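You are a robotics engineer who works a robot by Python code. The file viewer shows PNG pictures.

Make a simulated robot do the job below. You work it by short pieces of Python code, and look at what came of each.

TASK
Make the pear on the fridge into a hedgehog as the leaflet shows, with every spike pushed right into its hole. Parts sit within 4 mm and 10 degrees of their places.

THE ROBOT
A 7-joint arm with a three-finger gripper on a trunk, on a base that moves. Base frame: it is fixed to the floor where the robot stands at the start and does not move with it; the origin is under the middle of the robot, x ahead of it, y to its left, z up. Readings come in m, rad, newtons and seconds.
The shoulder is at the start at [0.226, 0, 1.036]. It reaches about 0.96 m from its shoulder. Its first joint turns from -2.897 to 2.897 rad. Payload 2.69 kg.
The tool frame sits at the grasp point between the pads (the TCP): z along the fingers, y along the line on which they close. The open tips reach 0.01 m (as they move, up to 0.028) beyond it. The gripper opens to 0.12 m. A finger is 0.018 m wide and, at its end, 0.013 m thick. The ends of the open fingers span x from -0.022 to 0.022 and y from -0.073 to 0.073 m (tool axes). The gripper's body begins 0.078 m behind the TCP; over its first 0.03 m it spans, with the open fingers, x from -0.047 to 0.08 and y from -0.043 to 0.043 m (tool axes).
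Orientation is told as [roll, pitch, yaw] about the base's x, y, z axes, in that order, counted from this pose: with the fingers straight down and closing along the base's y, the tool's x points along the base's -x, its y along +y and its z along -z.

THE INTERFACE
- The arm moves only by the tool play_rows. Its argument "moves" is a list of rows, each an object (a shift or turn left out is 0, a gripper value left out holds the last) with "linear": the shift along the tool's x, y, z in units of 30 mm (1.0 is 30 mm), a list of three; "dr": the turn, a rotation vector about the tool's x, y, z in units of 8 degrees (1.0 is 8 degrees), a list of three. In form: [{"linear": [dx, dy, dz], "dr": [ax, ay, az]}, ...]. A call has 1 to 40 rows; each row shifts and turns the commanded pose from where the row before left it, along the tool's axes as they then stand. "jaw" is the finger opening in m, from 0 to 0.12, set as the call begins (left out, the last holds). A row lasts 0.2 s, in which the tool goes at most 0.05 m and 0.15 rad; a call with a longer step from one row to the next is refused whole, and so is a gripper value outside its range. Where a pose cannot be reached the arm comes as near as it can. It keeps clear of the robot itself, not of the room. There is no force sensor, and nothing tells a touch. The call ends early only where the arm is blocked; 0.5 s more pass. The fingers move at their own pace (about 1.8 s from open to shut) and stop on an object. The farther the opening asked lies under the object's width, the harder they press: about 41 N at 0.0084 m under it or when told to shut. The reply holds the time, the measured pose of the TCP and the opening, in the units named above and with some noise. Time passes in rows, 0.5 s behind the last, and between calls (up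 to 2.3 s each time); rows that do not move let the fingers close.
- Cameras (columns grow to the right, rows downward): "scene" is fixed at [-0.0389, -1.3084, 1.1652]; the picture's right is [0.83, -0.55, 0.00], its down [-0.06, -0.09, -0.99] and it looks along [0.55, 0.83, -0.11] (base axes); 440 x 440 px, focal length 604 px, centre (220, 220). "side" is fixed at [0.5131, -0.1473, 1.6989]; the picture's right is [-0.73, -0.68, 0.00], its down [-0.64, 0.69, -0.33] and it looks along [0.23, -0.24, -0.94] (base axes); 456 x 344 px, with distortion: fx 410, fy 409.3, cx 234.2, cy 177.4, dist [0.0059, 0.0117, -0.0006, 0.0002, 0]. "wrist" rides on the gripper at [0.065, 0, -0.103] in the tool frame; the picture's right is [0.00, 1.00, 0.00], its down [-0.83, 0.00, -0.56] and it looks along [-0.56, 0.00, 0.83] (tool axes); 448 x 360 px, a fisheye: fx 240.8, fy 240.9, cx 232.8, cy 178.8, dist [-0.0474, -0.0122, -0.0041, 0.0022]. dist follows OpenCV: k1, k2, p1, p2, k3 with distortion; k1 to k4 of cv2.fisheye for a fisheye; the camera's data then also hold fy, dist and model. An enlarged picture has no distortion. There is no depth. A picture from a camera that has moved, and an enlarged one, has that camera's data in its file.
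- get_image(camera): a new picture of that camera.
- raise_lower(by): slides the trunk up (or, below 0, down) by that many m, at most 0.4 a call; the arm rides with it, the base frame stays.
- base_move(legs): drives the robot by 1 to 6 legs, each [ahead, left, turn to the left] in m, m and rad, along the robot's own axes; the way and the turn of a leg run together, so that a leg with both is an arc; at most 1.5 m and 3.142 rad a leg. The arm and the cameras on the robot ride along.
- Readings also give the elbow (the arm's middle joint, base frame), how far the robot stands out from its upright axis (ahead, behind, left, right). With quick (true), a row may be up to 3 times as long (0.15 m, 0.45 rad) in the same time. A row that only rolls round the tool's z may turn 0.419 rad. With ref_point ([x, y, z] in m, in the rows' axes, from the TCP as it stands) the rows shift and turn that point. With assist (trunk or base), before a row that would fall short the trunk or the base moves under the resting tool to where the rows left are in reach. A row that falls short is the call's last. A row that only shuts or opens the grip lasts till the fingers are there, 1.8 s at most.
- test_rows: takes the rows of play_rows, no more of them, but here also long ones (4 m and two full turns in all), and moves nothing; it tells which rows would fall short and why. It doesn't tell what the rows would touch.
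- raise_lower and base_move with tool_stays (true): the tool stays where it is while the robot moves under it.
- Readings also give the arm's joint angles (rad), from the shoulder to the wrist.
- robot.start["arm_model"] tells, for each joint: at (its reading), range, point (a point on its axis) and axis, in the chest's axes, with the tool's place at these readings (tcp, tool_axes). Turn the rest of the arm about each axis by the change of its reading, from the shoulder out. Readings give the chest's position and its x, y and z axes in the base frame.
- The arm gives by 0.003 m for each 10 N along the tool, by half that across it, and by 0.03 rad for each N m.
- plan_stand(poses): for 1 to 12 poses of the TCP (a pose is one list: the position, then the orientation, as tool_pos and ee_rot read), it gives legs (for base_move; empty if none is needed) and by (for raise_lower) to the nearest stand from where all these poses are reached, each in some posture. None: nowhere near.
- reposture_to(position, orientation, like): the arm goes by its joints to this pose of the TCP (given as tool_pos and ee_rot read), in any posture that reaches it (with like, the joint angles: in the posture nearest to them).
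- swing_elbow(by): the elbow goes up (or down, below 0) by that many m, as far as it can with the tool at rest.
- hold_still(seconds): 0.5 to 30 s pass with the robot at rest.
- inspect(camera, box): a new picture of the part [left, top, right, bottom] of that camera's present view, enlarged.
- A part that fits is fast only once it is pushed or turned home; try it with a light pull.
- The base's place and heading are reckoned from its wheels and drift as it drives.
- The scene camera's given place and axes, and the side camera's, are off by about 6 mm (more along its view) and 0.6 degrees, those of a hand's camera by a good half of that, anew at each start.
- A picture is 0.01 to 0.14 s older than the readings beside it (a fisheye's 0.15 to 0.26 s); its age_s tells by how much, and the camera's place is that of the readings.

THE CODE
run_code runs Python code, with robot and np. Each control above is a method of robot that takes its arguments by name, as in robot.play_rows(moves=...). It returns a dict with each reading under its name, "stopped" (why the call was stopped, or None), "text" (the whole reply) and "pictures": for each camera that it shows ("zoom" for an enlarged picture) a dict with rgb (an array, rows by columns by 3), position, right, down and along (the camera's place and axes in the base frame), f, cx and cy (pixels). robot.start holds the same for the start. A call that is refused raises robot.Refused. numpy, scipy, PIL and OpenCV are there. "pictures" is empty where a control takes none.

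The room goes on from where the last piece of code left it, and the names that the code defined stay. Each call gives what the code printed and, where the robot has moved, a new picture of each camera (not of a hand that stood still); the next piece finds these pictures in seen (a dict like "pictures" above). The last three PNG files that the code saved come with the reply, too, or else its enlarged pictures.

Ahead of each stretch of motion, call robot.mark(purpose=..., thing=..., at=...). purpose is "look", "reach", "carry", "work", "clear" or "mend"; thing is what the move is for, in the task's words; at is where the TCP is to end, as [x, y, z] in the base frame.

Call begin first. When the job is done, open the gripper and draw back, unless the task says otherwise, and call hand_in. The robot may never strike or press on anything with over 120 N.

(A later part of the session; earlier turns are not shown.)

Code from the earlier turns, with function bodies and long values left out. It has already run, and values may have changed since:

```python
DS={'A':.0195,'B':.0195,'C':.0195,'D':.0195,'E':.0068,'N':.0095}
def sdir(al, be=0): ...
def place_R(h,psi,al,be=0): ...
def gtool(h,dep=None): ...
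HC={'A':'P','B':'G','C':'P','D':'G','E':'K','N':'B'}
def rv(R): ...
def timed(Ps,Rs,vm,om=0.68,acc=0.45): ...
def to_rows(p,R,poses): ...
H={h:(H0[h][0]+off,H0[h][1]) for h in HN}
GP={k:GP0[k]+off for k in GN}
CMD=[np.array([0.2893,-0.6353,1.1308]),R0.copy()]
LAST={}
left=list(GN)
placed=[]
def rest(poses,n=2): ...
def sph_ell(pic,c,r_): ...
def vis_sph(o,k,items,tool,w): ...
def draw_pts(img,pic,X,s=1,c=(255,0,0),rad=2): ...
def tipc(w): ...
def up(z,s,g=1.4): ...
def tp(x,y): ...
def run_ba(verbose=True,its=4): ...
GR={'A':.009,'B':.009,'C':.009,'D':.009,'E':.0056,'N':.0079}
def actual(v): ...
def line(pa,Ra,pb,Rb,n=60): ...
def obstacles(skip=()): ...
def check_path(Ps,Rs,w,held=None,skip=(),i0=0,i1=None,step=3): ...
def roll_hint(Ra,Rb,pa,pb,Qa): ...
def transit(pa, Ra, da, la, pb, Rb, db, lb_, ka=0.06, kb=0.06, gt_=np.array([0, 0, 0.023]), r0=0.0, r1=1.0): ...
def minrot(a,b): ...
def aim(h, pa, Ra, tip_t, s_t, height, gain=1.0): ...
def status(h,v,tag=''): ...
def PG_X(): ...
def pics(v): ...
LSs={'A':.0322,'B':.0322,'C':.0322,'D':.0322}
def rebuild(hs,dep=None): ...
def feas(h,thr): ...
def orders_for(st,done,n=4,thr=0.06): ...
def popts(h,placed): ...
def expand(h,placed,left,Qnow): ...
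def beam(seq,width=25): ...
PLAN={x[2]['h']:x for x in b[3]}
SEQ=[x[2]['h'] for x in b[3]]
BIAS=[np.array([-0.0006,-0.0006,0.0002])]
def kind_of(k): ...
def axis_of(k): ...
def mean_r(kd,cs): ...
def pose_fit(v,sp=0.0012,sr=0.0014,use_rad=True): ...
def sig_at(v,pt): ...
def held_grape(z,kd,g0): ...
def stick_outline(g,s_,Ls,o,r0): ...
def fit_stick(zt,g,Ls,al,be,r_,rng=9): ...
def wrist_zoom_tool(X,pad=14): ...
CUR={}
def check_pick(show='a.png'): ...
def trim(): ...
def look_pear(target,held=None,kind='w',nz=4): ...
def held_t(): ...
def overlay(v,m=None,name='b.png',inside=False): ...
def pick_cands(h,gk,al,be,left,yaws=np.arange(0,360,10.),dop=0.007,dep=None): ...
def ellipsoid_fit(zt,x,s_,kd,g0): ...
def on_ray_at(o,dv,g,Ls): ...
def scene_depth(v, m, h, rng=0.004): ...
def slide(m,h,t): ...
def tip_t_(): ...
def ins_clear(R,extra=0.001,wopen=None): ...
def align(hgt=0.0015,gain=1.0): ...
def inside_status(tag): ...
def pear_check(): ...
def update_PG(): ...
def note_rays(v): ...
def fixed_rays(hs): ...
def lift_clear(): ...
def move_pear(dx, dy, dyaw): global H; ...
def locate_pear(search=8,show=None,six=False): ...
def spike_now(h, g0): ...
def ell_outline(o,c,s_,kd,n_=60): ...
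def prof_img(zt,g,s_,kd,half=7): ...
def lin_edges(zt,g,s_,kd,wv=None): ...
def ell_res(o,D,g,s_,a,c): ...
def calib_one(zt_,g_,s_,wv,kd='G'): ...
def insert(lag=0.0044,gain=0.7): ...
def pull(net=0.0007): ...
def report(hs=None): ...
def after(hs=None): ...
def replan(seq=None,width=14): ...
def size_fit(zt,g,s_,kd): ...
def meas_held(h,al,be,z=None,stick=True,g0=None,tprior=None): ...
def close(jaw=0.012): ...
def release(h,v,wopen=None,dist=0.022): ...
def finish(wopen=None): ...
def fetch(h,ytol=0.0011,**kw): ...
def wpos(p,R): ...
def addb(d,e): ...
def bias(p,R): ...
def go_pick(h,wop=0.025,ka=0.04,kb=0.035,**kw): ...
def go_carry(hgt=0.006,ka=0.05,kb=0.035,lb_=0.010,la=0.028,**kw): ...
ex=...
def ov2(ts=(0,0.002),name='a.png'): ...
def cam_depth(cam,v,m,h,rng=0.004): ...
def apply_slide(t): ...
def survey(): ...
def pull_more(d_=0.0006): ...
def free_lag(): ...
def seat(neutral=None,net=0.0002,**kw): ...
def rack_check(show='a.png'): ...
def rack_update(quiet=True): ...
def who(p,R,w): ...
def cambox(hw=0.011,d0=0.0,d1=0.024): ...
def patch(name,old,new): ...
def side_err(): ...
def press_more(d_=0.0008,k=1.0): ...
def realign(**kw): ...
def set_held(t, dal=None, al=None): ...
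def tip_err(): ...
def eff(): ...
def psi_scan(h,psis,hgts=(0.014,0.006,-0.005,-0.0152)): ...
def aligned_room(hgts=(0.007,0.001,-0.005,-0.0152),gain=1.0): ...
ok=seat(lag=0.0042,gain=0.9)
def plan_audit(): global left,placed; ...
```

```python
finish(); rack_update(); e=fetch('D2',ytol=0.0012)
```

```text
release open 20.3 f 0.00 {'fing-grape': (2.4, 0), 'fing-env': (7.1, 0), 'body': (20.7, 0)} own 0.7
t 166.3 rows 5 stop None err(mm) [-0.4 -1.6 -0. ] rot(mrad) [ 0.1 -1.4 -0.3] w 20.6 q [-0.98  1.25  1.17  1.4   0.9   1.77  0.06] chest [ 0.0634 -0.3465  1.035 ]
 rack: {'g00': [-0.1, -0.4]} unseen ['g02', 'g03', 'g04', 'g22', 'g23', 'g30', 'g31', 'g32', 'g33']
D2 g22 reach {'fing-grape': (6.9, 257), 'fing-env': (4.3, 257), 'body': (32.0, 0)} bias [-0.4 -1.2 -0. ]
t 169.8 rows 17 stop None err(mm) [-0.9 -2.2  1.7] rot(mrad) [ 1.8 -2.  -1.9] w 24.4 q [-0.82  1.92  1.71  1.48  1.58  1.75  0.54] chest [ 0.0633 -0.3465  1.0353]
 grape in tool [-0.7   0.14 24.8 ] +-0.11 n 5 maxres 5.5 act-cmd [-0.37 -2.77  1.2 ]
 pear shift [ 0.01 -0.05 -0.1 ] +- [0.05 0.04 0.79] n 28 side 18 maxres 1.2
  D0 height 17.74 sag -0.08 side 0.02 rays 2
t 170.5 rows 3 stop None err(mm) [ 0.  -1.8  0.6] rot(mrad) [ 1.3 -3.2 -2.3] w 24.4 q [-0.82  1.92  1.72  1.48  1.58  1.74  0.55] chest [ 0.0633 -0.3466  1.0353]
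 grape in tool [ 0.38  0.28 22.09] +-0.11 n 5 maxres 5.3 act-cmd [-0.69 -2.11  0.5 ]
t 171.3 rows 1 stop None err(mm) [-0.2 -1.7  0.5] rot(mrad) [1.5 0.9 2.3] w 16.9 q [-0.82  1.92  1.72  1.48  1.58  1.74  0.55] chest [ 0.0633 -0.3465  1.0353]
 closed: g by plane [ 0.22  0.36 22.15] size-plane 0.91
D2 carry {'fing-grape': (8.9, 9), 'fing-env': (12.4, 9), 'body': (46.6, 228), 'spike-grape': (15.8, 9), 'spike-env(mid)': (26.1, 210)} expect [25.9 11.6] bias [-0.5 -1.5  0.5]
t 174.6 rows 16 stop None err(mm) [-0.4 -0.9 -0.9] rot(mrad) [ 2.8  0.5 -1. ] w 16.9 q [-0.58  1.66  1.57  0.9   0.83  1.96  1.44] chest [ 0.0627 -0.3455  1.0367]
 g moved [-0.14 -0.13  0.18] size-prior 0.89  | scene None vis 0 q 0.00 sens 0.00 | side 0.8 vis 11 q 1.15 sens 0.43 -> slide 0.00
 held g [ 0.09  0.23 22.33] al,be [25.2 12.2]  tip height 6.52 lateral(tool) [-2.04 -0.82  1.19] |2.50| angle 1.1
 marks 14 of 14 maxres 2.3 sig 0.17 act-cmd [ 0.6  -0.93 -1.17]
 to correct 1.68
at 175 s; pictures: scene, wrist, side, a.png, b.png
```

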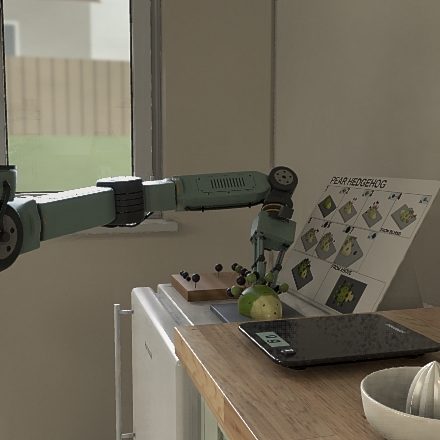

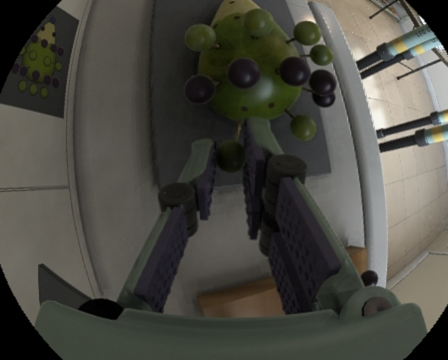

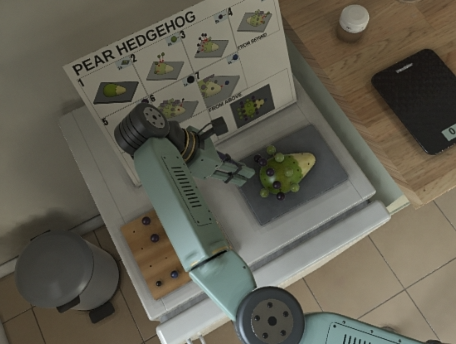

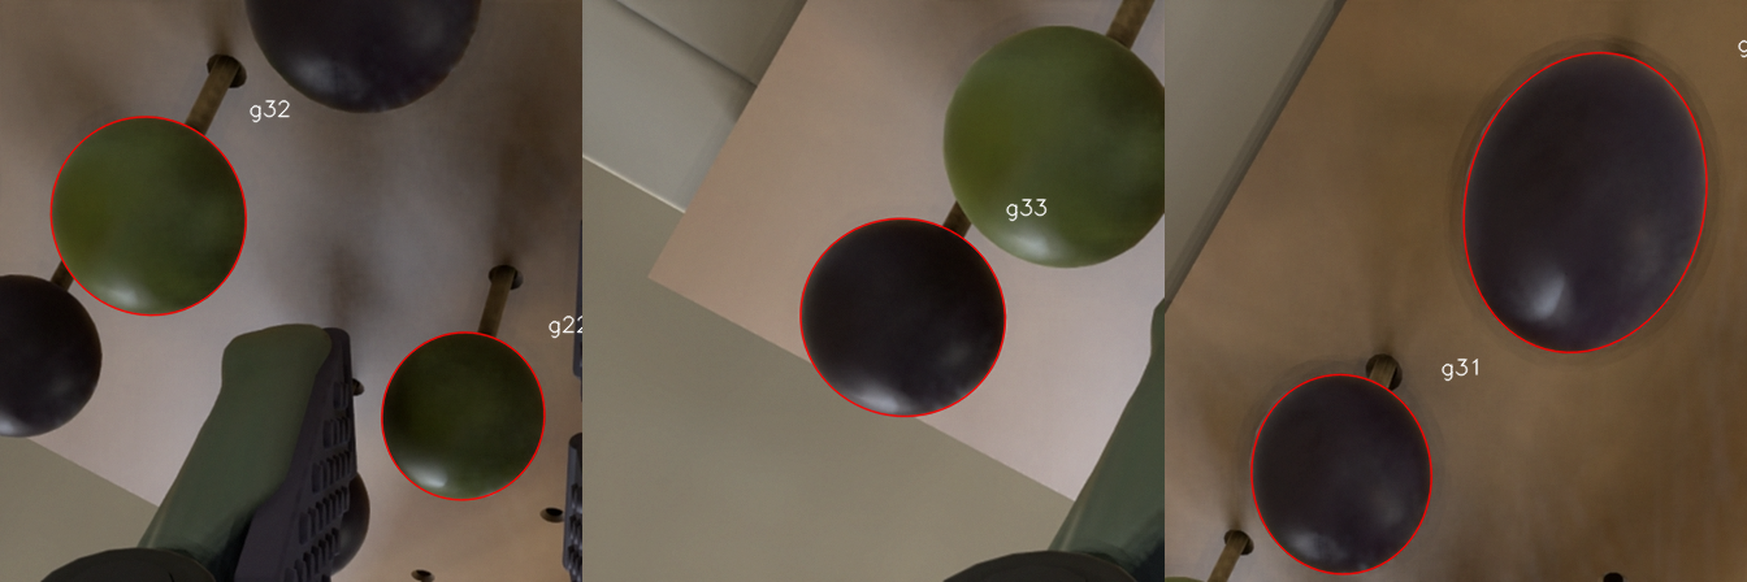

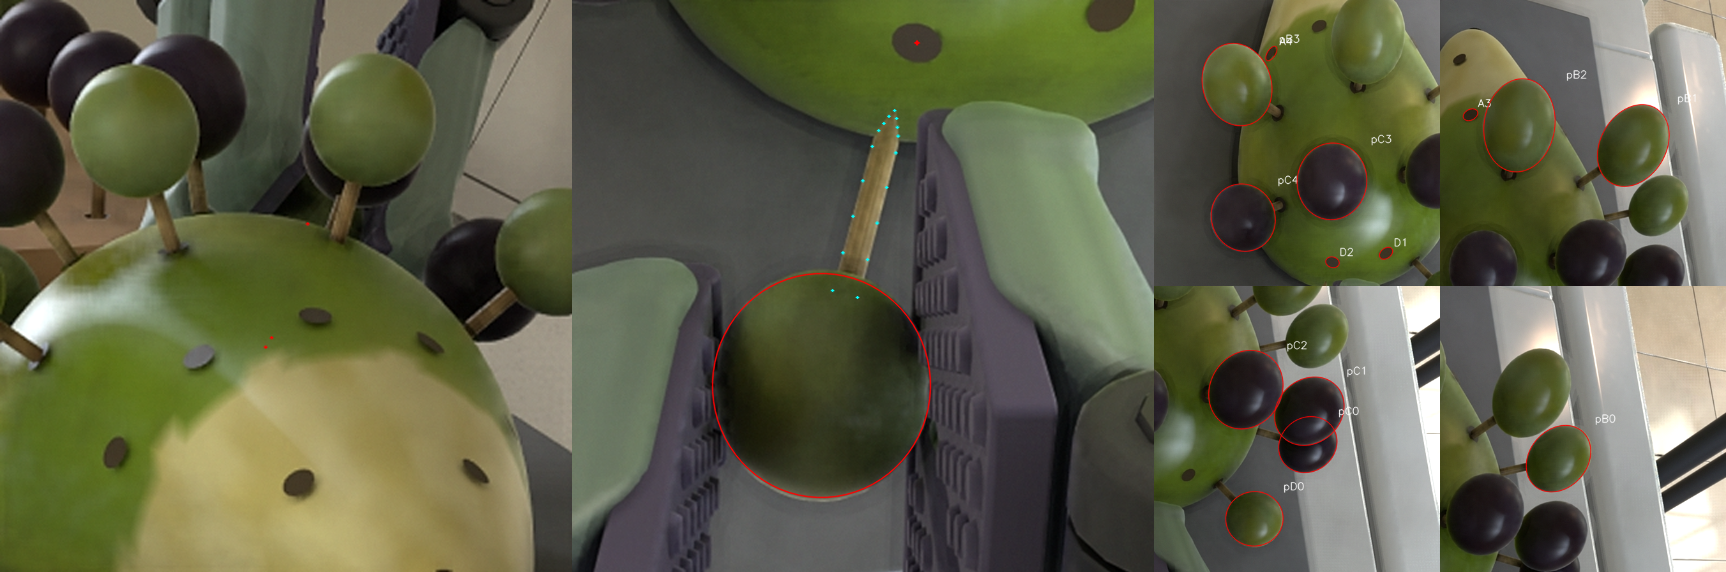

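```python
note_rays(CUR['v']);realign(hgt=0.002);ov2((0,0.001))
```

```text
clearance when in {'fing-grape': (5.1, 17), 'fing-env': (4.6, 17), 'body': (51.3, 0)}
t 175.7 rows 5 stop None err(mm) [ 0.7 -0.6  0.6] rot(mrad) [ 1.2 -3.3 -2.3] w 16.9 q [-0.6   1.65  1.56  0.94  0.82  1.93  1.41] chest [ 0.0626 -0.3455  1.0368]
 g moved [0.03 0.01 0.07] size-prior 0.20  | scene None vis 0 q 0.00 sens 0.00 | side 1.8 vis 9 q 1.32 sens 0.43 -> slide 0.73
 held g [-0.23  0.24 23.04] al,be [25.4 12.2]  tip height 2.38 lateral(tool) [ 0.06 -0.54  0.1 ] |0.55| angle 0.3
 marks 14 of 14 maxres 3.6 sig 0.18 act-cmd [ 1.21 -0.9   0.16]
 to correct 0.40
at 176 s; pictures: scene, wrist, side, b.png, a.png
```

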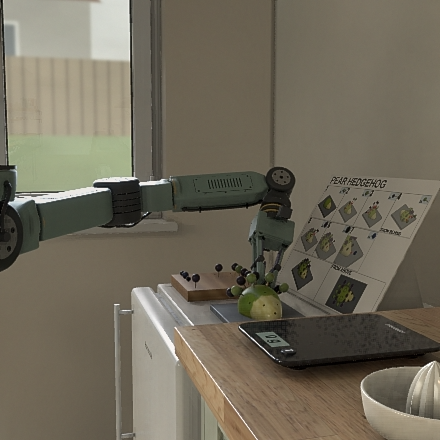

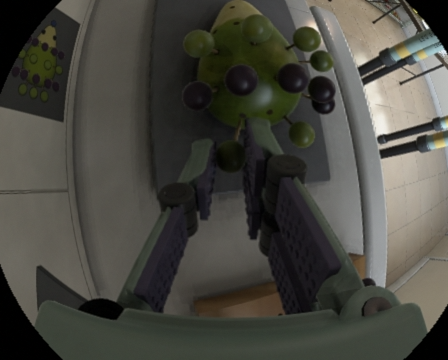

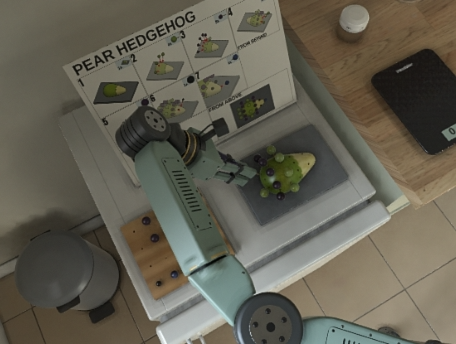

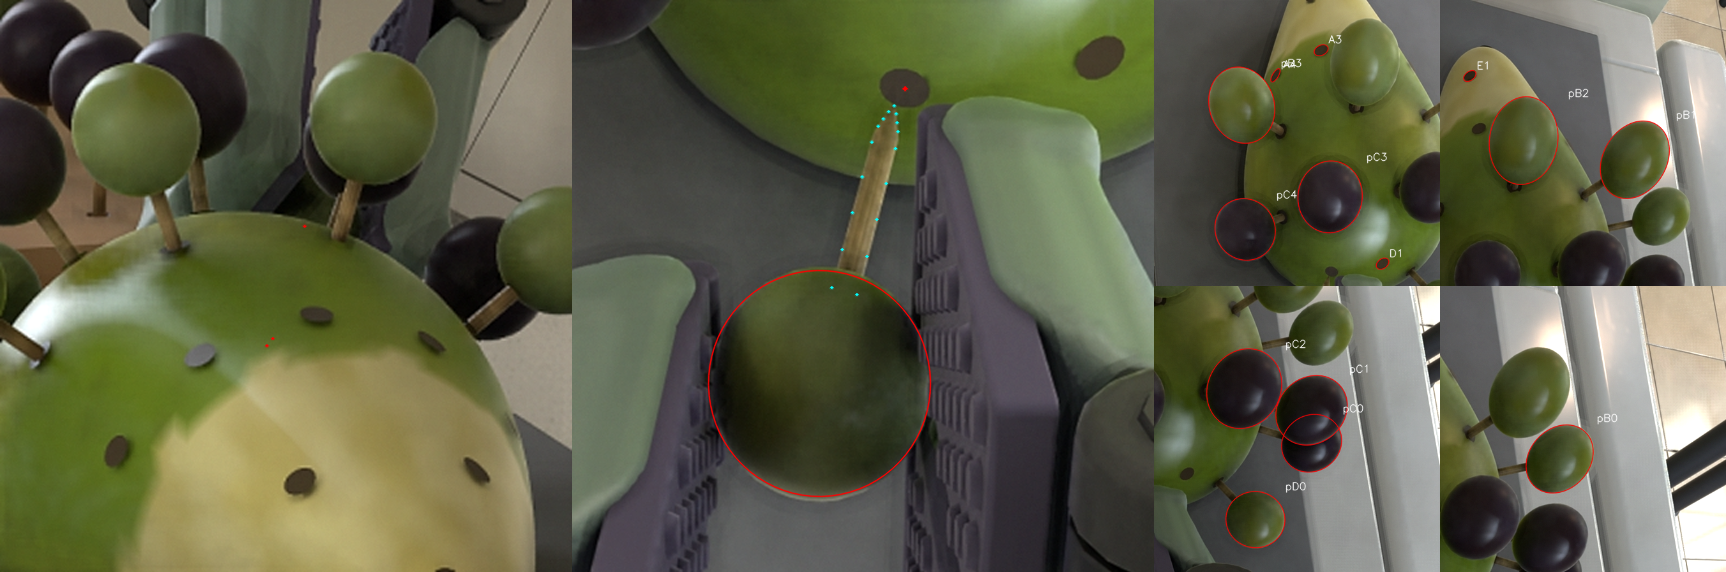

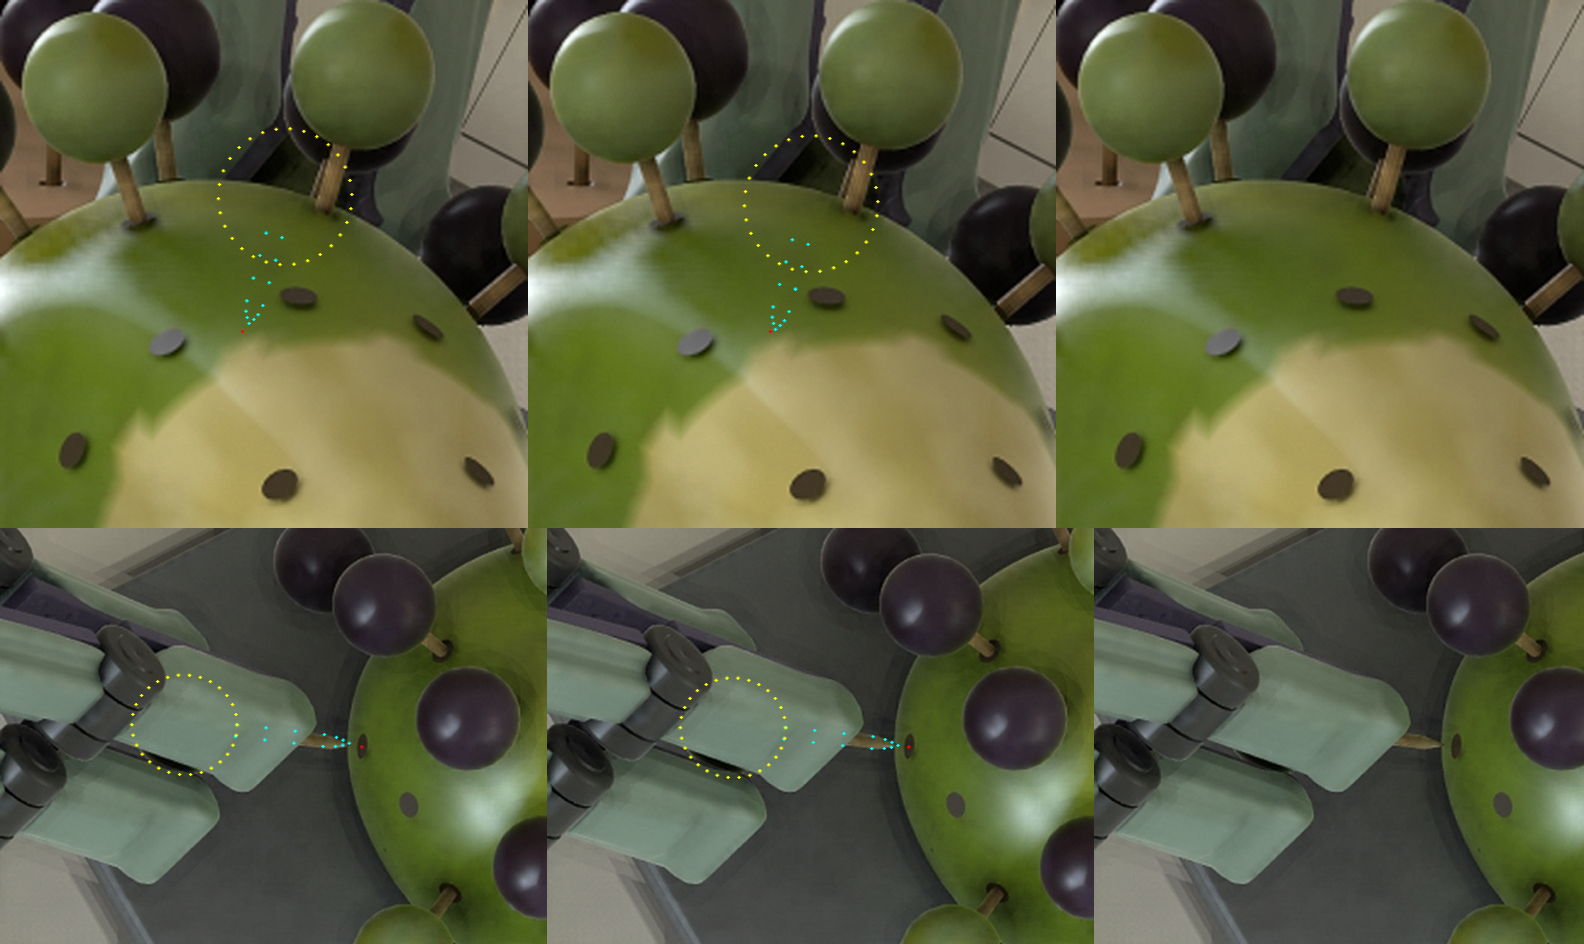

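```python
ok=seat(lag=0.0042,gain=0.9);print(ok)
```

```text
clearance when in {'fing-grape': (4.9, 17), 'fing-env': (5.3, 17), 'body': (52.1, 0)} free lag 0.32
t 177.8 rows 10 stop None err(mm) [2.2 1.2 1.9] rot(mrad) [ 1.2 -8.3  8.9] w 16.9 q [-0.65  1.64  1.55  1.06  0.81  1.88  1.36] chest [ 0.0629 -0.3453  1.0367]
 pressed: grape height 17.25 (ray 17.51) lateral 0.94 | hand 17.10 cmd 13.89 lag 3.21 | slip [-0.2 -0.1 -0.1] marks 12 maxres 4.8 sig 0.22
 pear shift [-0.01 -0.04  0.01] +- [0.06 0.05 0.88] n 27 side 17 maxres 1.8
 neutral -0.39
t 178.7 rows 4 stop None err(mm) [-0.1 -1.5  0.4] rot(mrad) [-2.2 -5.1  4.1] w 16.9 q [-0.64  1.64  1.55  1.04  0.81  1.89  1.36] chest [ 0.0627 -0.3456  1.0367]
 pulled: grape height 17.23 (ray 17.58) lateral 0.81 | hand 17.06 cmd 17.68 lag -0.62 | slip [-0.2 -0.1 -0.1] marks 12 maxres 4.7 sig 0.21
 spike moved by 0.08
True
at 179 s; pictures: scene, wrist, side, c.png
```

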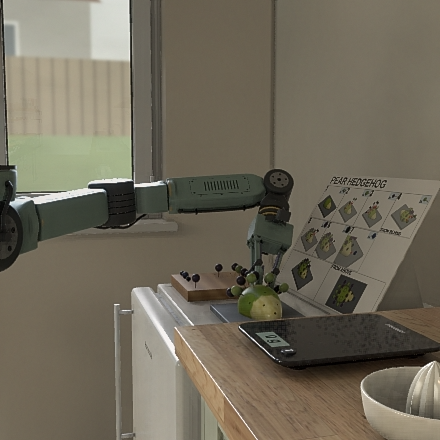

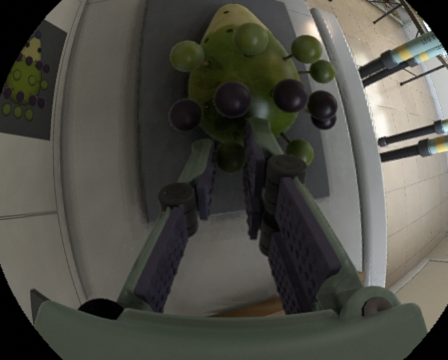

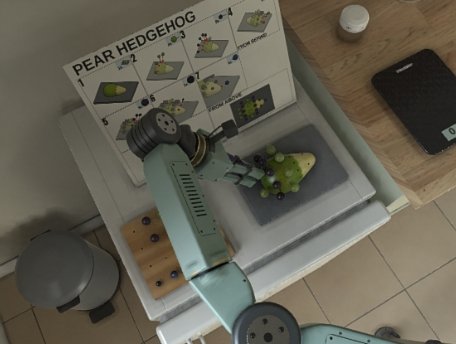

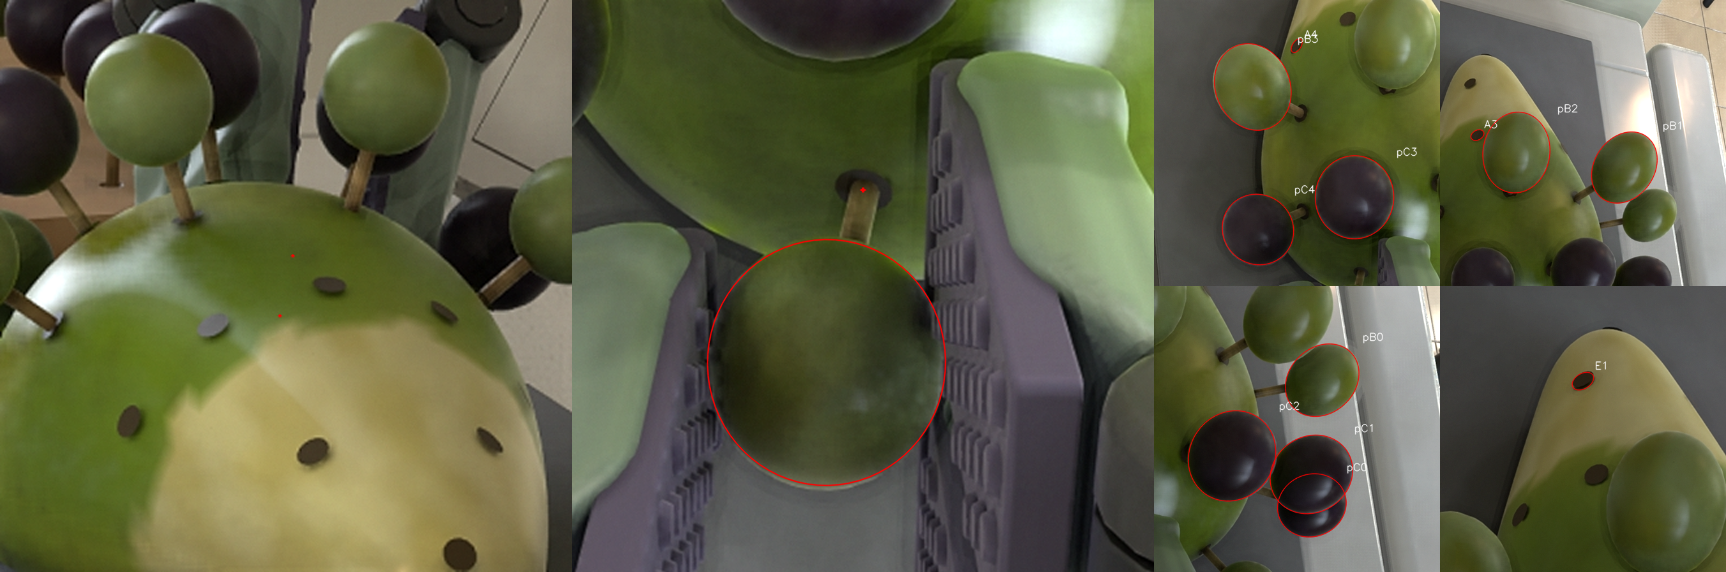

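```python
finish(); rack_update(); e=fetch('D1',ytol=0.0008)
```

```text
release open 25.0 f 0.00 {'fing-grape': (5.7, 0), 'fing-env': (5.3, 0), 'body': (57.3, 0)} own 3.3
t 180.5 rows 5 stop None err(mm) [-0.3 -0.5  1.1] rot(mrad) [-2.2 -5.1  4.1] w 24.6 q [-0.6   1.66  1.54  0.94  0.81  1.95  1.4 ] chest [ 0.0627 -0.3456  1.0367]
 rack: {} unseen ['g00', 'g02', 'g30', 'g31', 'g32']
D1 g32 reach {'fing-grape': (7.1, 257), 'fing-env': (12.5, 257), 'body': (58.3, 0)} bias [-0.2 -1.6 -0.2]
t 183.0 rows 12 stop None err(mm) [-1.4 -2.1  1.8] rot(mrad) [-3.2 -0.2 -1.7] w 24.6 q [-0.68  1.91  1.8   1.03  1.25  1.73  1.6 ] chest [ 0.0621 -0.3457  1.0342]
 grape in tool [-0.12  0.49 25.04] +-0.11 n 6 maxres 3.1 act-cmd [ 0.14 -2.    1.81]
 pear shift [-0.02 -0.05  0.08] +- [0.06 0.05 0.85] n 28 side 18 maxres 1.0
  D2 height 17.73 sag -0.25 side 0.17 rays 2
t 183.7 rows 3 stop None err(mm) [ 0.8 -2.1  1.8] rot(mrad) [-4.1  0.2 -1.7] w 24.6 q [-0.68  1.9   1.8   1.03  1.26  1.73  1.6 ] chest [ 0.0621 -0.3456  1.0342]
 grape in tool [-0.4   0.87 22.68] +-0.10 n 6 maxres 4.3 act-cmd [ 0.33 -2.44  1.39]
t 184.5 rows 1 stop None err(mm) [ 0.4 -1.9  1.9] rot(mrad) [-1.3 -4.  -3. ] w 16.7 q [-0.69  1.91  1.8   1.04  1.26  1.72  1.59] chest [ 0.0622 -0.3457  1.0342]
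 closed: g by plane [-0.01  0.39 22.56] size-plane 1.38
D1 carry {'fing-grape': (5.5, 9), 'fing-env': (19.5, 9), 'body': (45.8, 257), 'spike-grape': (14.2, 72), 'spike-env(mid)': (26.3, 210)} expect [ 8.5 -6.3] bias [-0.2 -1.3  0.2]
t 188.4 rows 19 stop None err(mm) [ 0.9 -1.4  1.6] rot(mrad) [ 3.  -0.7 -0.7] w 16.7 q [-0.84  1.64  1.68  1.11  0.37  1.75  0.18] chest [ 0.0622 -0.3456  1.034 ]
 g moved [-0.2   0.11  0.07] size-prior 0.63  | scene None vis 4 q 0.00 sens 0.00 | side 0.6 vis 14 q 1.43 sens 0.45 -> slide 0.30
 held g [-0.35  0.5  22.89] al,be [ 8.8 -8. ]  tip height 6.93 lateral(tool) [-0.12 -0.59 -0.05] |0.61| angle 1.9
 marks 5 of 6 maxres 0.8 sig 0.46 act-cmd [ 0.21 -0.62  1.2 ]
 to correct 0.71
at 188 s; pictures: scene, wrist, side, a.png, b.png
```

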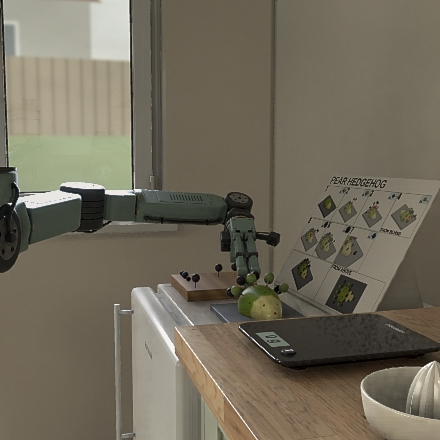

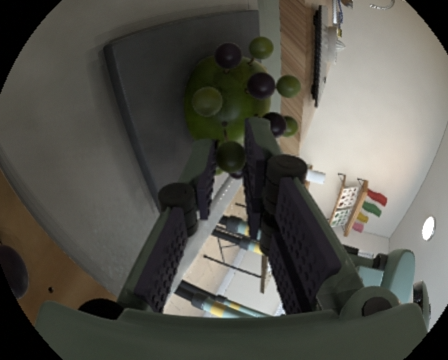

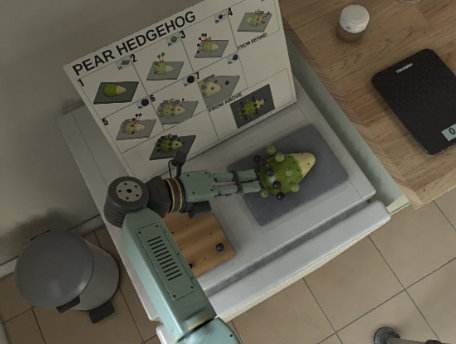

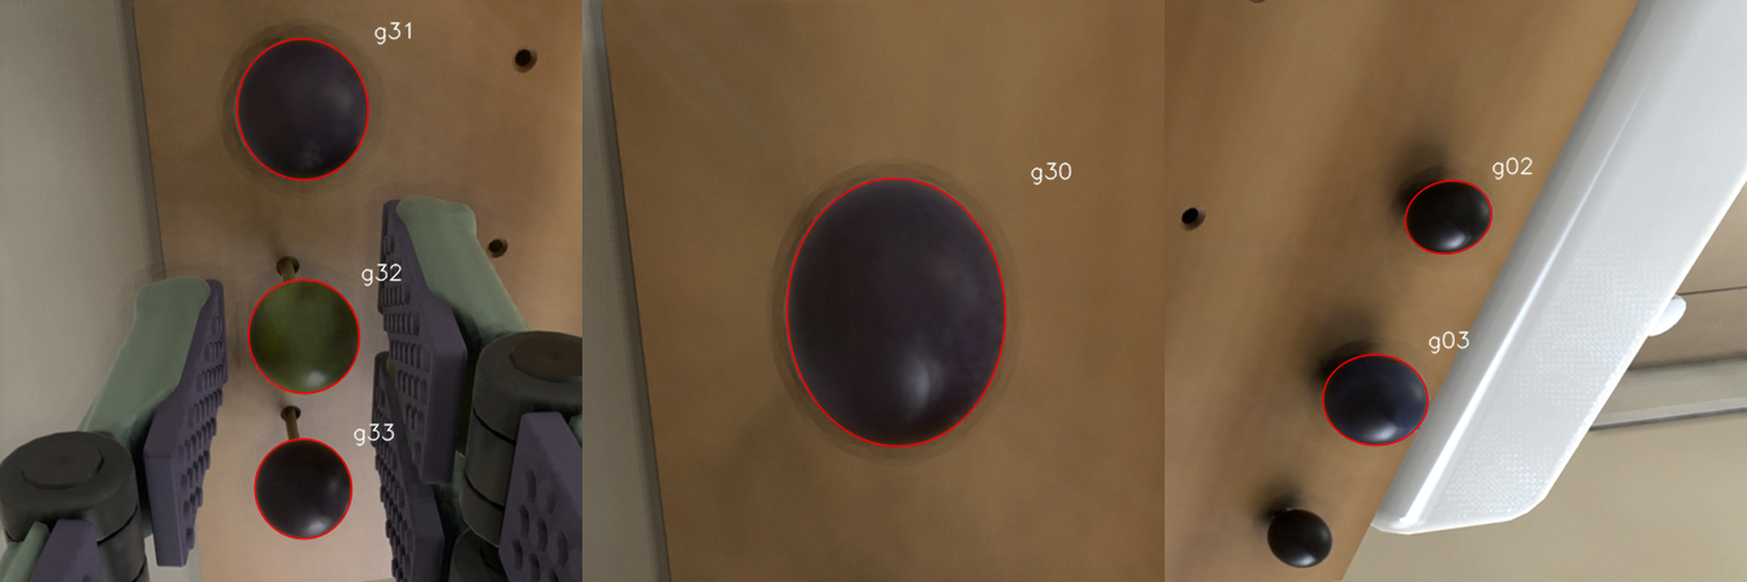

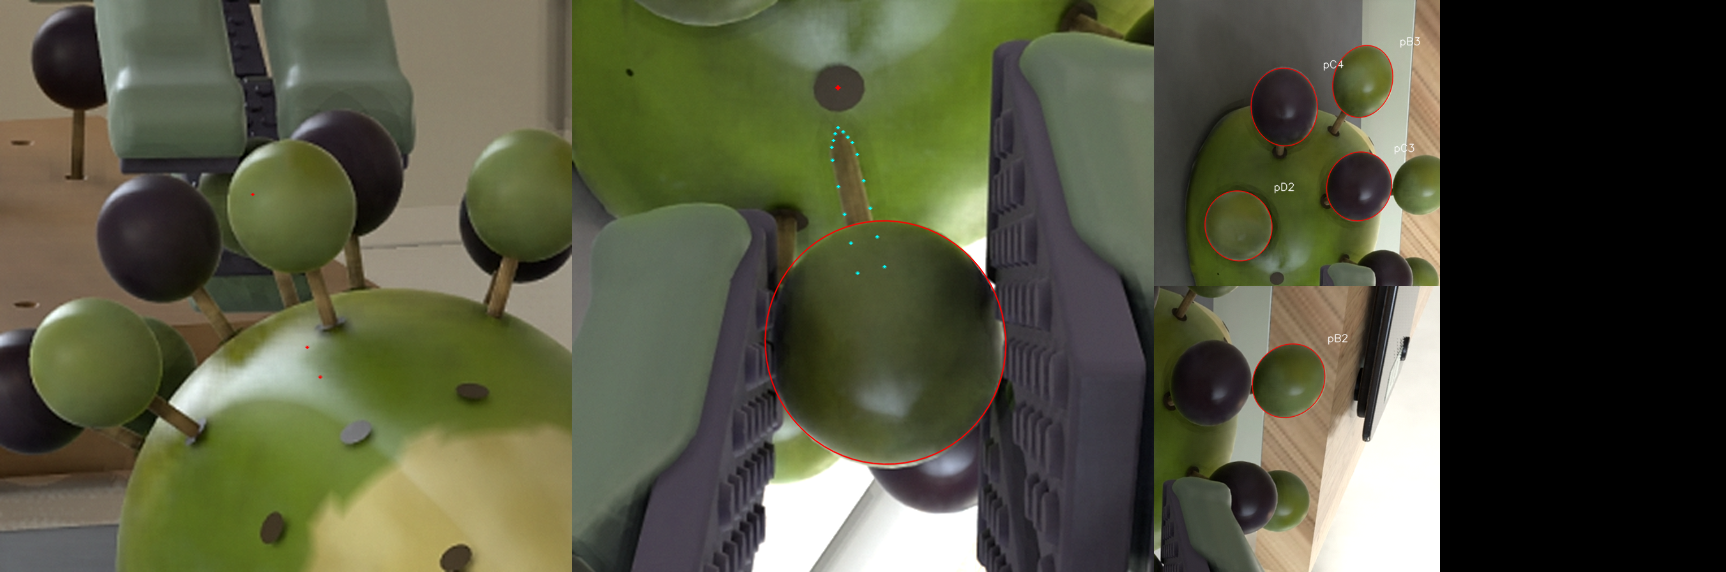

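```python
aligned_room((-0.0152,),0.9);ok=seat(lag=0.0046,gain=0.9);print(ok)
```

```text
-0.0152 [(1.7, 'C3', 1), (3.2, 'C2', 1), (4.5, 'D2', 0)] {'fing-grape': (1.7, 0), 'fing-env': (10.8, 0), 'body': (31.6, 0)}
 clearance when in {'fing-grape': (1.7, 17), 'fing-env': (10.8, 17), 'body': (31.6, 17)} free lag 0.19
t 191.1 rows 13 stop None err(mm) [2.2 2.1 1.9] rot(mrad) [-0.6  2.8 -1.2] w 16.7 q [-0.84  1.6   1.68  1.16  0.37  1.71  0.17] chest [ 0.063  -0.3463  1.0342]
 pressed: grape height 17.00 (ray 17.54) lateral 0.74 | hand 17.25 cmd 13.40 lag 3.85 | slip [-0.3 -0.1  0.3] marks 5 maxres 0.7 sig 0.40
 pear shift [-0.01 -0.04 -0.04] +- [0.07 0.05 1.08] n 26 side 16 maxres 1.6
 neutral -0.30
t 192.0 rows 4 stop None err(mm) [ 1.3 -1.6 -0.3] rot(mrad) [ 3.4  3.9 -5.2] w 16.7 q [-0.84  1.6   1.68  1.15  0.37  1.72  0.17] chest [ 0.0625 -0.3459  1.034 ]
 pulled: grape height 17.15 (ray 17.32) lateral 0.41 | hand 17.34 cmd 17.74 lag -0.41 | slip [-0.3 -0.2  0.2] marks 5 maxres 0.7 sig 0.40
 spike moved by -0.23
True
at 192 s; pictures: scene, wrist, side, c.png
```

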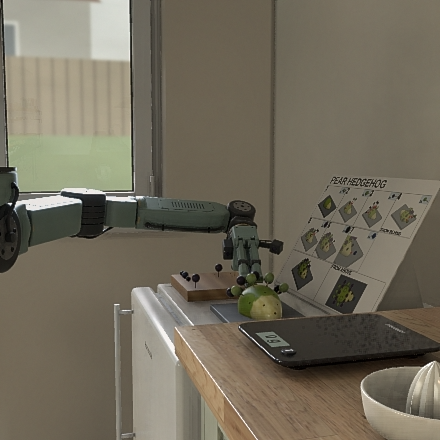

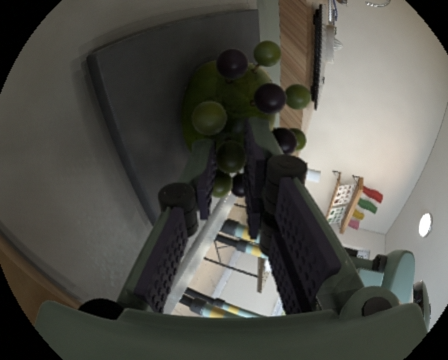

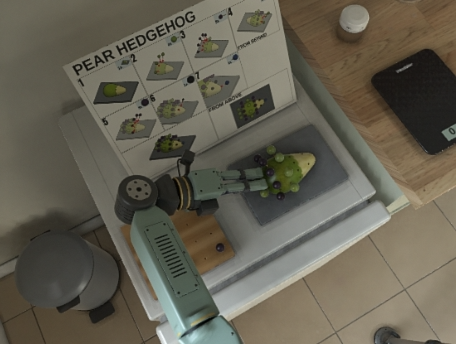

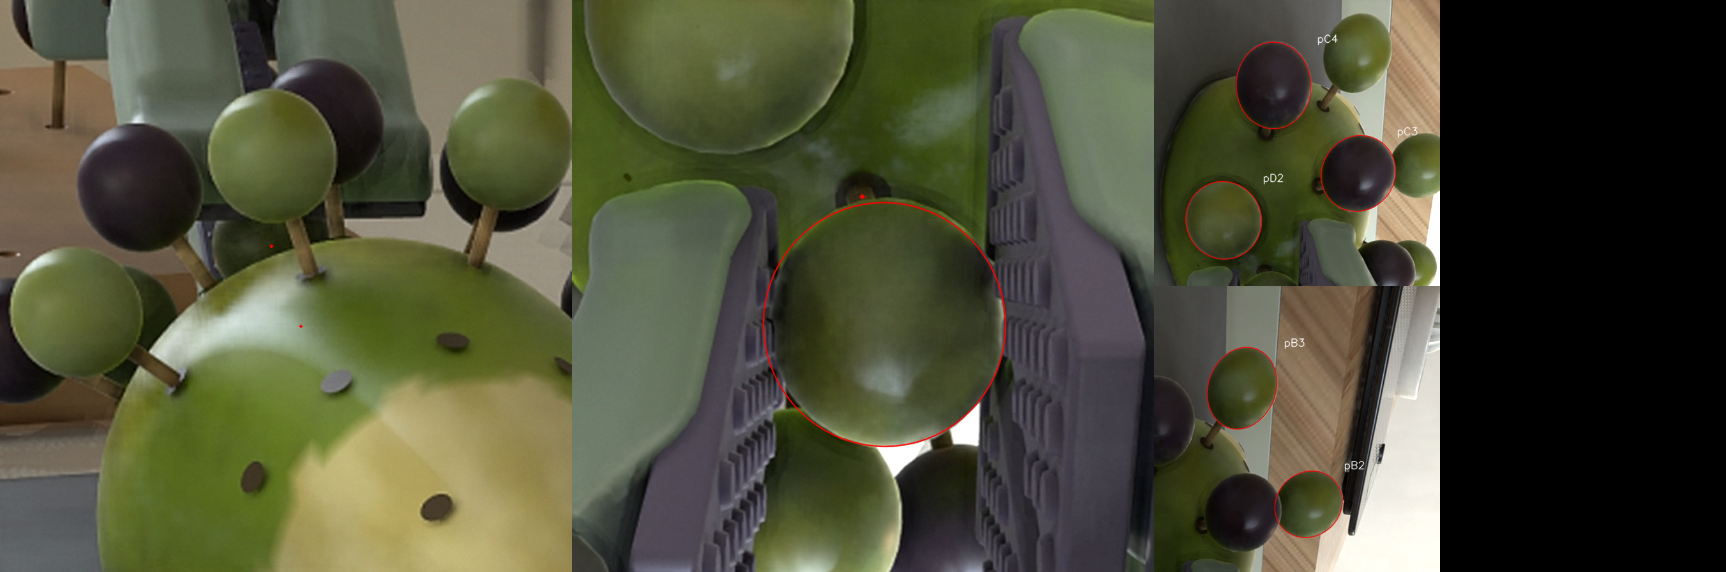

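```python
finish(); rack_update(); e=fetch('A4',ytol=0.0009)
```

```text
release open 20.1 f 0.00 {'fing-grape': (1.7, 0), 'fing-env': (11.3, 0), 'body': (31.6, 0)} own 0.7
t 193.6 rows 5 stop None err(mm) [ 1.5 -2.7 -0.9] rot(mrad) [ 2.5  2.2 -5.2] w 20.3 q [-0.82  1.61  1.68  1.06  0.37  1.78  0.18] chest [ 0.0626 -0.346   1.034 ]
 rack: {} unseen ['g02', 'g03', 'g04', 'g23', 'g30', 'g31', 'g33']
A4 g33 reach {'fing-grape': (5.8, 257), 'fing-env': (5.4, 257), 'body': (32.7, 257)} bias [-0.4 -1.4  0.1]
t 197.6 rows 19 stop None err(mm) [-1.6 -2.2  0.8] rot(mrad) [ 3.8  0.6 -2.8] w 24.4 q [-0.43  1.98  2.19  1.08  1.54  1.78  1.17] chest [ 0.062  -0.347   1.0363]
 grape in tool [-0.16 -0.51 25.18] +-0.14 n 4 maxres 2.0 act-cmd [-1.18 -3.22  1.48]
 pear shift [-0.02 -0.04  0.07] +- [0.07 0.05 1.09] n 25 side 15 maxres 1.0
  D1 height 17.34 sag -0.28 side -0.18 rays 2
t 198.2 rows 3 stop None err(mm) [-0.  -2.3  2.6] rot(mrad) [ 4.   2.1 -1.4] w 24.4 q [-0.42  1.97  2.19  1.07  1.54  1.78  1.17] chest [ 0.0619 -0.347   1.0363]
 grape in tool [ 0.68  1.26 22.71] +-0.09 n 5 maxres 4.3 act-cmd [-0.24 -2.37  1.93]
t 199.0 rows 1 stop None err(mm) [-0.5 -2.2  2.8] rot(mrad) [ 5.1  2.6 -2.7] w 17.2 q [-0.42  1.97  2.19  1.07  1.54  1.78  1.17] chest [ 0.0618 -0.3469  1.0363]
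 closed: g by plane [ 1.08  0.4  22.1 ] size-plane 2.17
A4 carry {'fing-grape': (11.0, 9), 'fing-env': (11.8, 9), 'body': (24.6, 201), 'spike-grape': (-5.0, 183), 'spike-env(mid)': (20.5, 189)} expect [47.4 -3.9] bias [-0.3 -1.5  0.1]
Traceback (most recent call last):
  File "code123", line 1, in <module>
    finish(); rack_update(); e=fetch('A4',ytol=0.0009)
                               ~~~~~^^^^^^^^^^^^^^^^^^
  File "code70", line 26, in fetch
    close();return go_carry()
                   ~~~~~~~~^^
AssertionError: {'fing-grape': (11.0, 9), 'fing-env': (11.8, 9), 'body': (24.6, 201), 'spike-grape': (-5.0, 183), 'spike-env(mid)': (20.5, 189)}
at 199 s; pictures: scene, wrist, side, a.png
```

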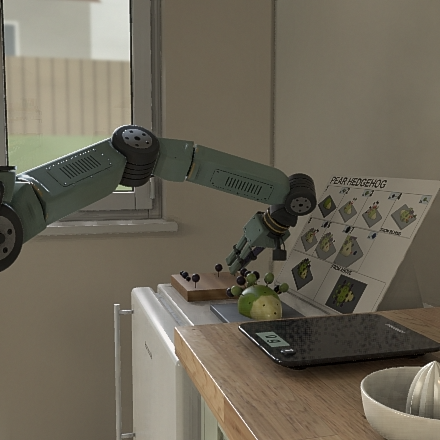

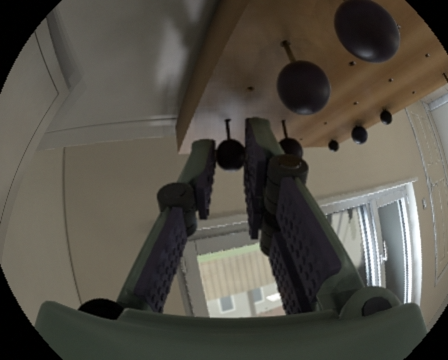

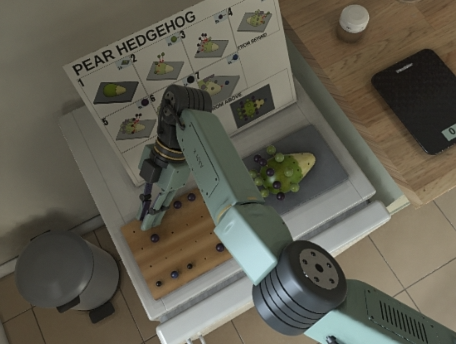

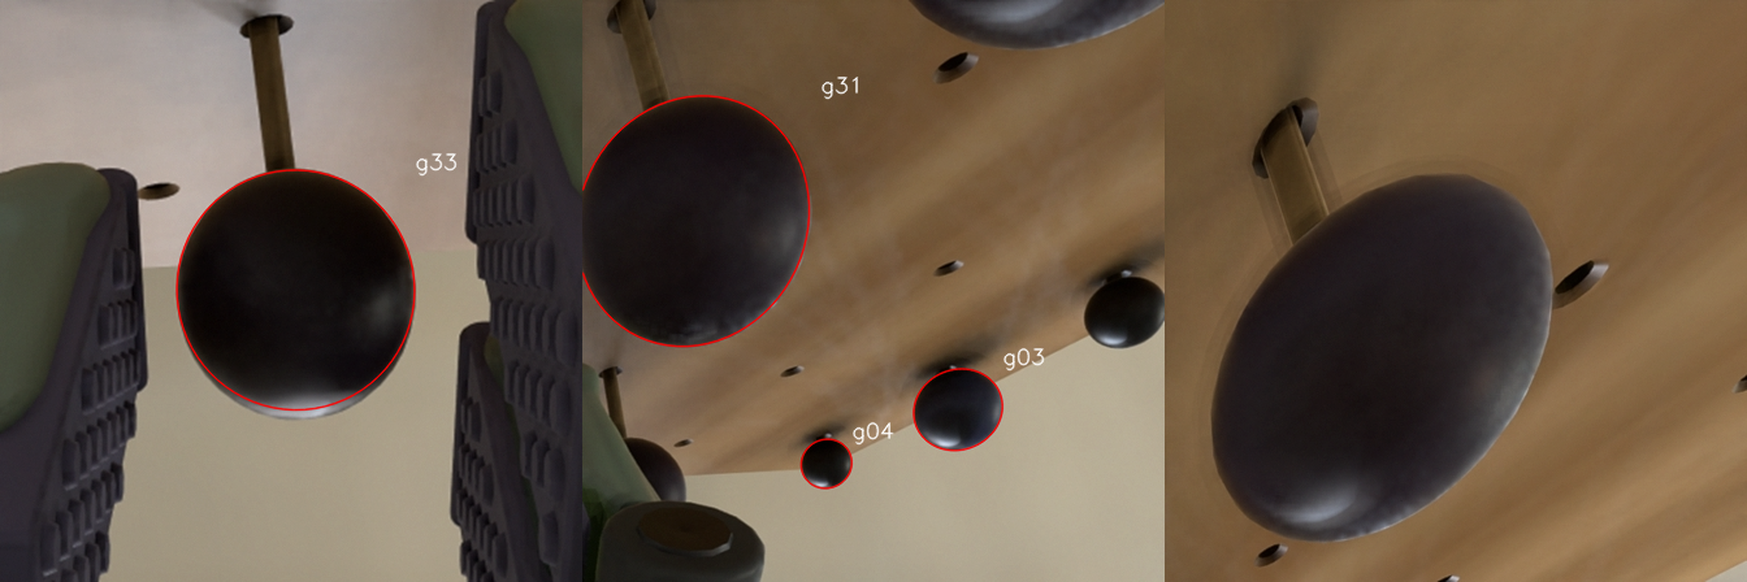

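```python
psi_scan('A4',range(215,260,5))
def carry_check(psi,hgt=0.006,ka=0.05,kb=0.035,lb_=0.010,la=0.028,**kw):
    h=CUR['h'];n=H[h][1];g=CUR['g'];Ls=LSs[h[0]];s_=CUR['s']
    R=place_R(h,np.radians(psi),CUR['al'],CUR['be']);R=minrot(R@s_,-n)@R;p=H[h][0]+n*(Ls+hgt)-R@g;b0=BIAS[0];b1=bias(p,R);p=p-b1
    Ps,Rs,vm=transit(CMD[0],CMD[1],np.array([0,0,1.]),la,p,R,n,lb_,ka=ka,kb=kb,**kw);f=np.linspace(0,1,len(Ps))[:,None]
    ck=check_path(Ps+b0*(1-f)+b1*f,Rs,2*GR[h[0]]-0.001,held=held_t(),i0=9);poses=rest(timed(Ps,Rs,vm))
    return ck,len(poses),robot.test_rows(moves=to_rows(CMD[0],CMD[1],poses))['text'][:150]
for ka,kb,lb_ in ((0.05,0.06,0.01),(0.08,0.05,0.012),(0.08,0.07,0.015),(0.1,0.06,0.02)): print(ka,kb,lb_,carry_check(235,ka=ka,kb=kb,lb_=lb_))
```

```text
215 nom [1.9, 1.2, 49.8] (1.9, 'B3', 1) worst [1.8, 0.5, 44.4] reach [0.14]
220 nom [1.7, 1.6, 45.2] (1.7, 'B3', 1) worst [1.4, 0.5, 40.0] reach [0.12]
225 nom [1.6, 1.5, 40.5] (1.6, 'B3', 1) worst [1.2, 0.8, 35.4] reach [0.1]
230 nom [1.8, 1.9, 35.6] (1.8, 'B3', 1) worst [1.2, 1.1, 30.8] reach [0.08]
235 nom [2.2, 1.8, 30.8] (2.2, 'B3', 1) worst [1.5, 0.9, 26.1] reach [0.07]
240 nom [2.9, 1.6, 18.8] (2.9, 'B3', 1) worst [2.1, 0.9, 10.5] reach [0.07]
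245 nom [3.8, 2.0, 3.0] (3.8, 'B3', 1) worst [3.0, 1.2, -5.3] reach [0.07]
250 nom [4.9, 1.9, -12.7] (4.9, 'B3', 1) worst [4.0, 1.1, -20.8] reach [0.04]
255 nom [6.1, 1.7, -28.1] (6.1, 'B3', 1) worst [5.1, 0.9, -35.6] reach [0.02]
0.05 0.06 0.01 ({'fing-grape': (11.0, 9), 'fing-env': (11.8, 9), 'body': (21.5, 198), 'spike-grape': (4.8, 183), 'spike-env(mid)': (27.0, 210)}, 17, 'every row is in reach')
0.08 0.05 0.012 ({'fing-grape': (11.0, 9), 'fing-env': (11.8, 9), 'body': (22.2, 201), 'spike-grape': (3.4, 183), 'spike-env(mid)': (26.5, 210)}, 17, 'every row is in reach')
0.08 0.07 0.015 ({'fing-grape': (11.0, 9), 'fing-env': (11.8, 9), 'body': (18.3, 198), 'spike-grape': (14.7, 186), 'spike-env(mid)': (34.2, 210)}, 18, 'every row is in reach')
0.1 0.06 0.02 ({'fing-grape': (11.0, 9), 'fing-env': (11.8, 9), 'body': (17.4, 201), 'spike-grape': (15.6, 186), 'spike-env(mid)': (36.7, 210)}, 18, 'every row is in reach')
at 199 s; pictures: scene, wrist, side
```

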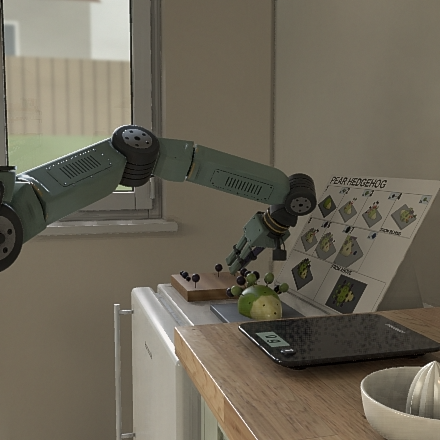

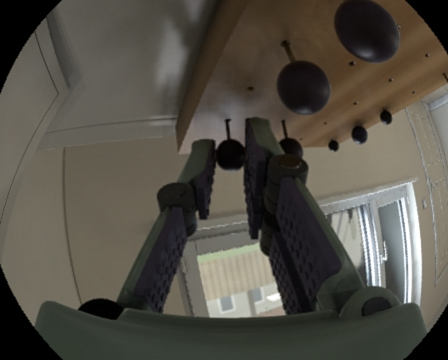

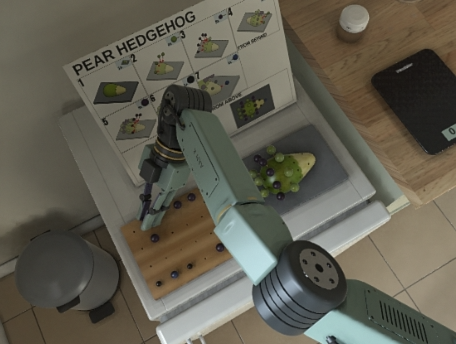

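```python
CUR['psi']=np.radians(236);e=go_carry(ka=0.06,kb=0.066,lb_=0.013);aligned_room();ov2((0,0.001))
```

```text
A4 carry {'fing-grape': (11.0, 9), 'fing-env': (11.8, 9), 'body': (18.7, 198), 'spike-grape': (10.5, 183), 'spike-env(mid)': (31.1, 210)} expect [47.4 -3.9] bias [-0.3 -1.5  0.1]
t 202.5 rows 17 stop None err(mm) [-1.1 -0.9  0.7] rot(mrad) [ 1.8 -3.7 -1. ] w 16.7 q [0.08 2.02 2.17 1.22 1.37 1.99 2.18] chest [ 0.0629 -0.3466  1.0342]
 g moved [-0.26  0.03  0.35] size-prior 1.74  | scene 3.5 vis 24 q 2.32 sens 0.28 | side 2.0 vis 16 q 1.86 sens 0.84 -> slide 1.75
 held g [-0.    0.42 24.  ] al,be [50.2 -6.1]  tip height 5.33 lateral(tool) [-0.63 -0.08  0.69] |0.94| angle 3.4
 marks 12 of 12 maxres 3.4 sig 0.13 act-cmd [-0.39 -0.46  0.66]
 to correct 0.95
0.007 [(18.3, 'B3', 1), (24.5, 'B2', 1), (33.9, 'B3', 0)] {'fing-grape': (18.3, 0), 'fing-env': (23.2, 0), 'body': (32.3, 0)}
0.001 [(14.7, 'B3', 1), (21.2, 'B2', 1), (32.1, 'B3', 0)] {'fing-grape': (14.7, 0), 'fing-env': (17.5, 0), 'body': (34.4, 0)}
-0.005 [(11.1, 'B3', 1), (18.8, 'B2', 1), (30.6, 'B3', 0)] {'fing-grape': (11.1, 0), 'fing-env': (11.9, 0), 'body': (36.8, 0)}
-0.0152 [(5.3, 'B3', 1), (17.3, 'B2', 1), (28.8, 'B3', 0)] {'fing-grape': (5.3, 0), 'fing-env': (2.5, 0), 'body': (41.6, 0)}
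at 203 s; pictures: scene, wrist, side, b.png, a.png
```

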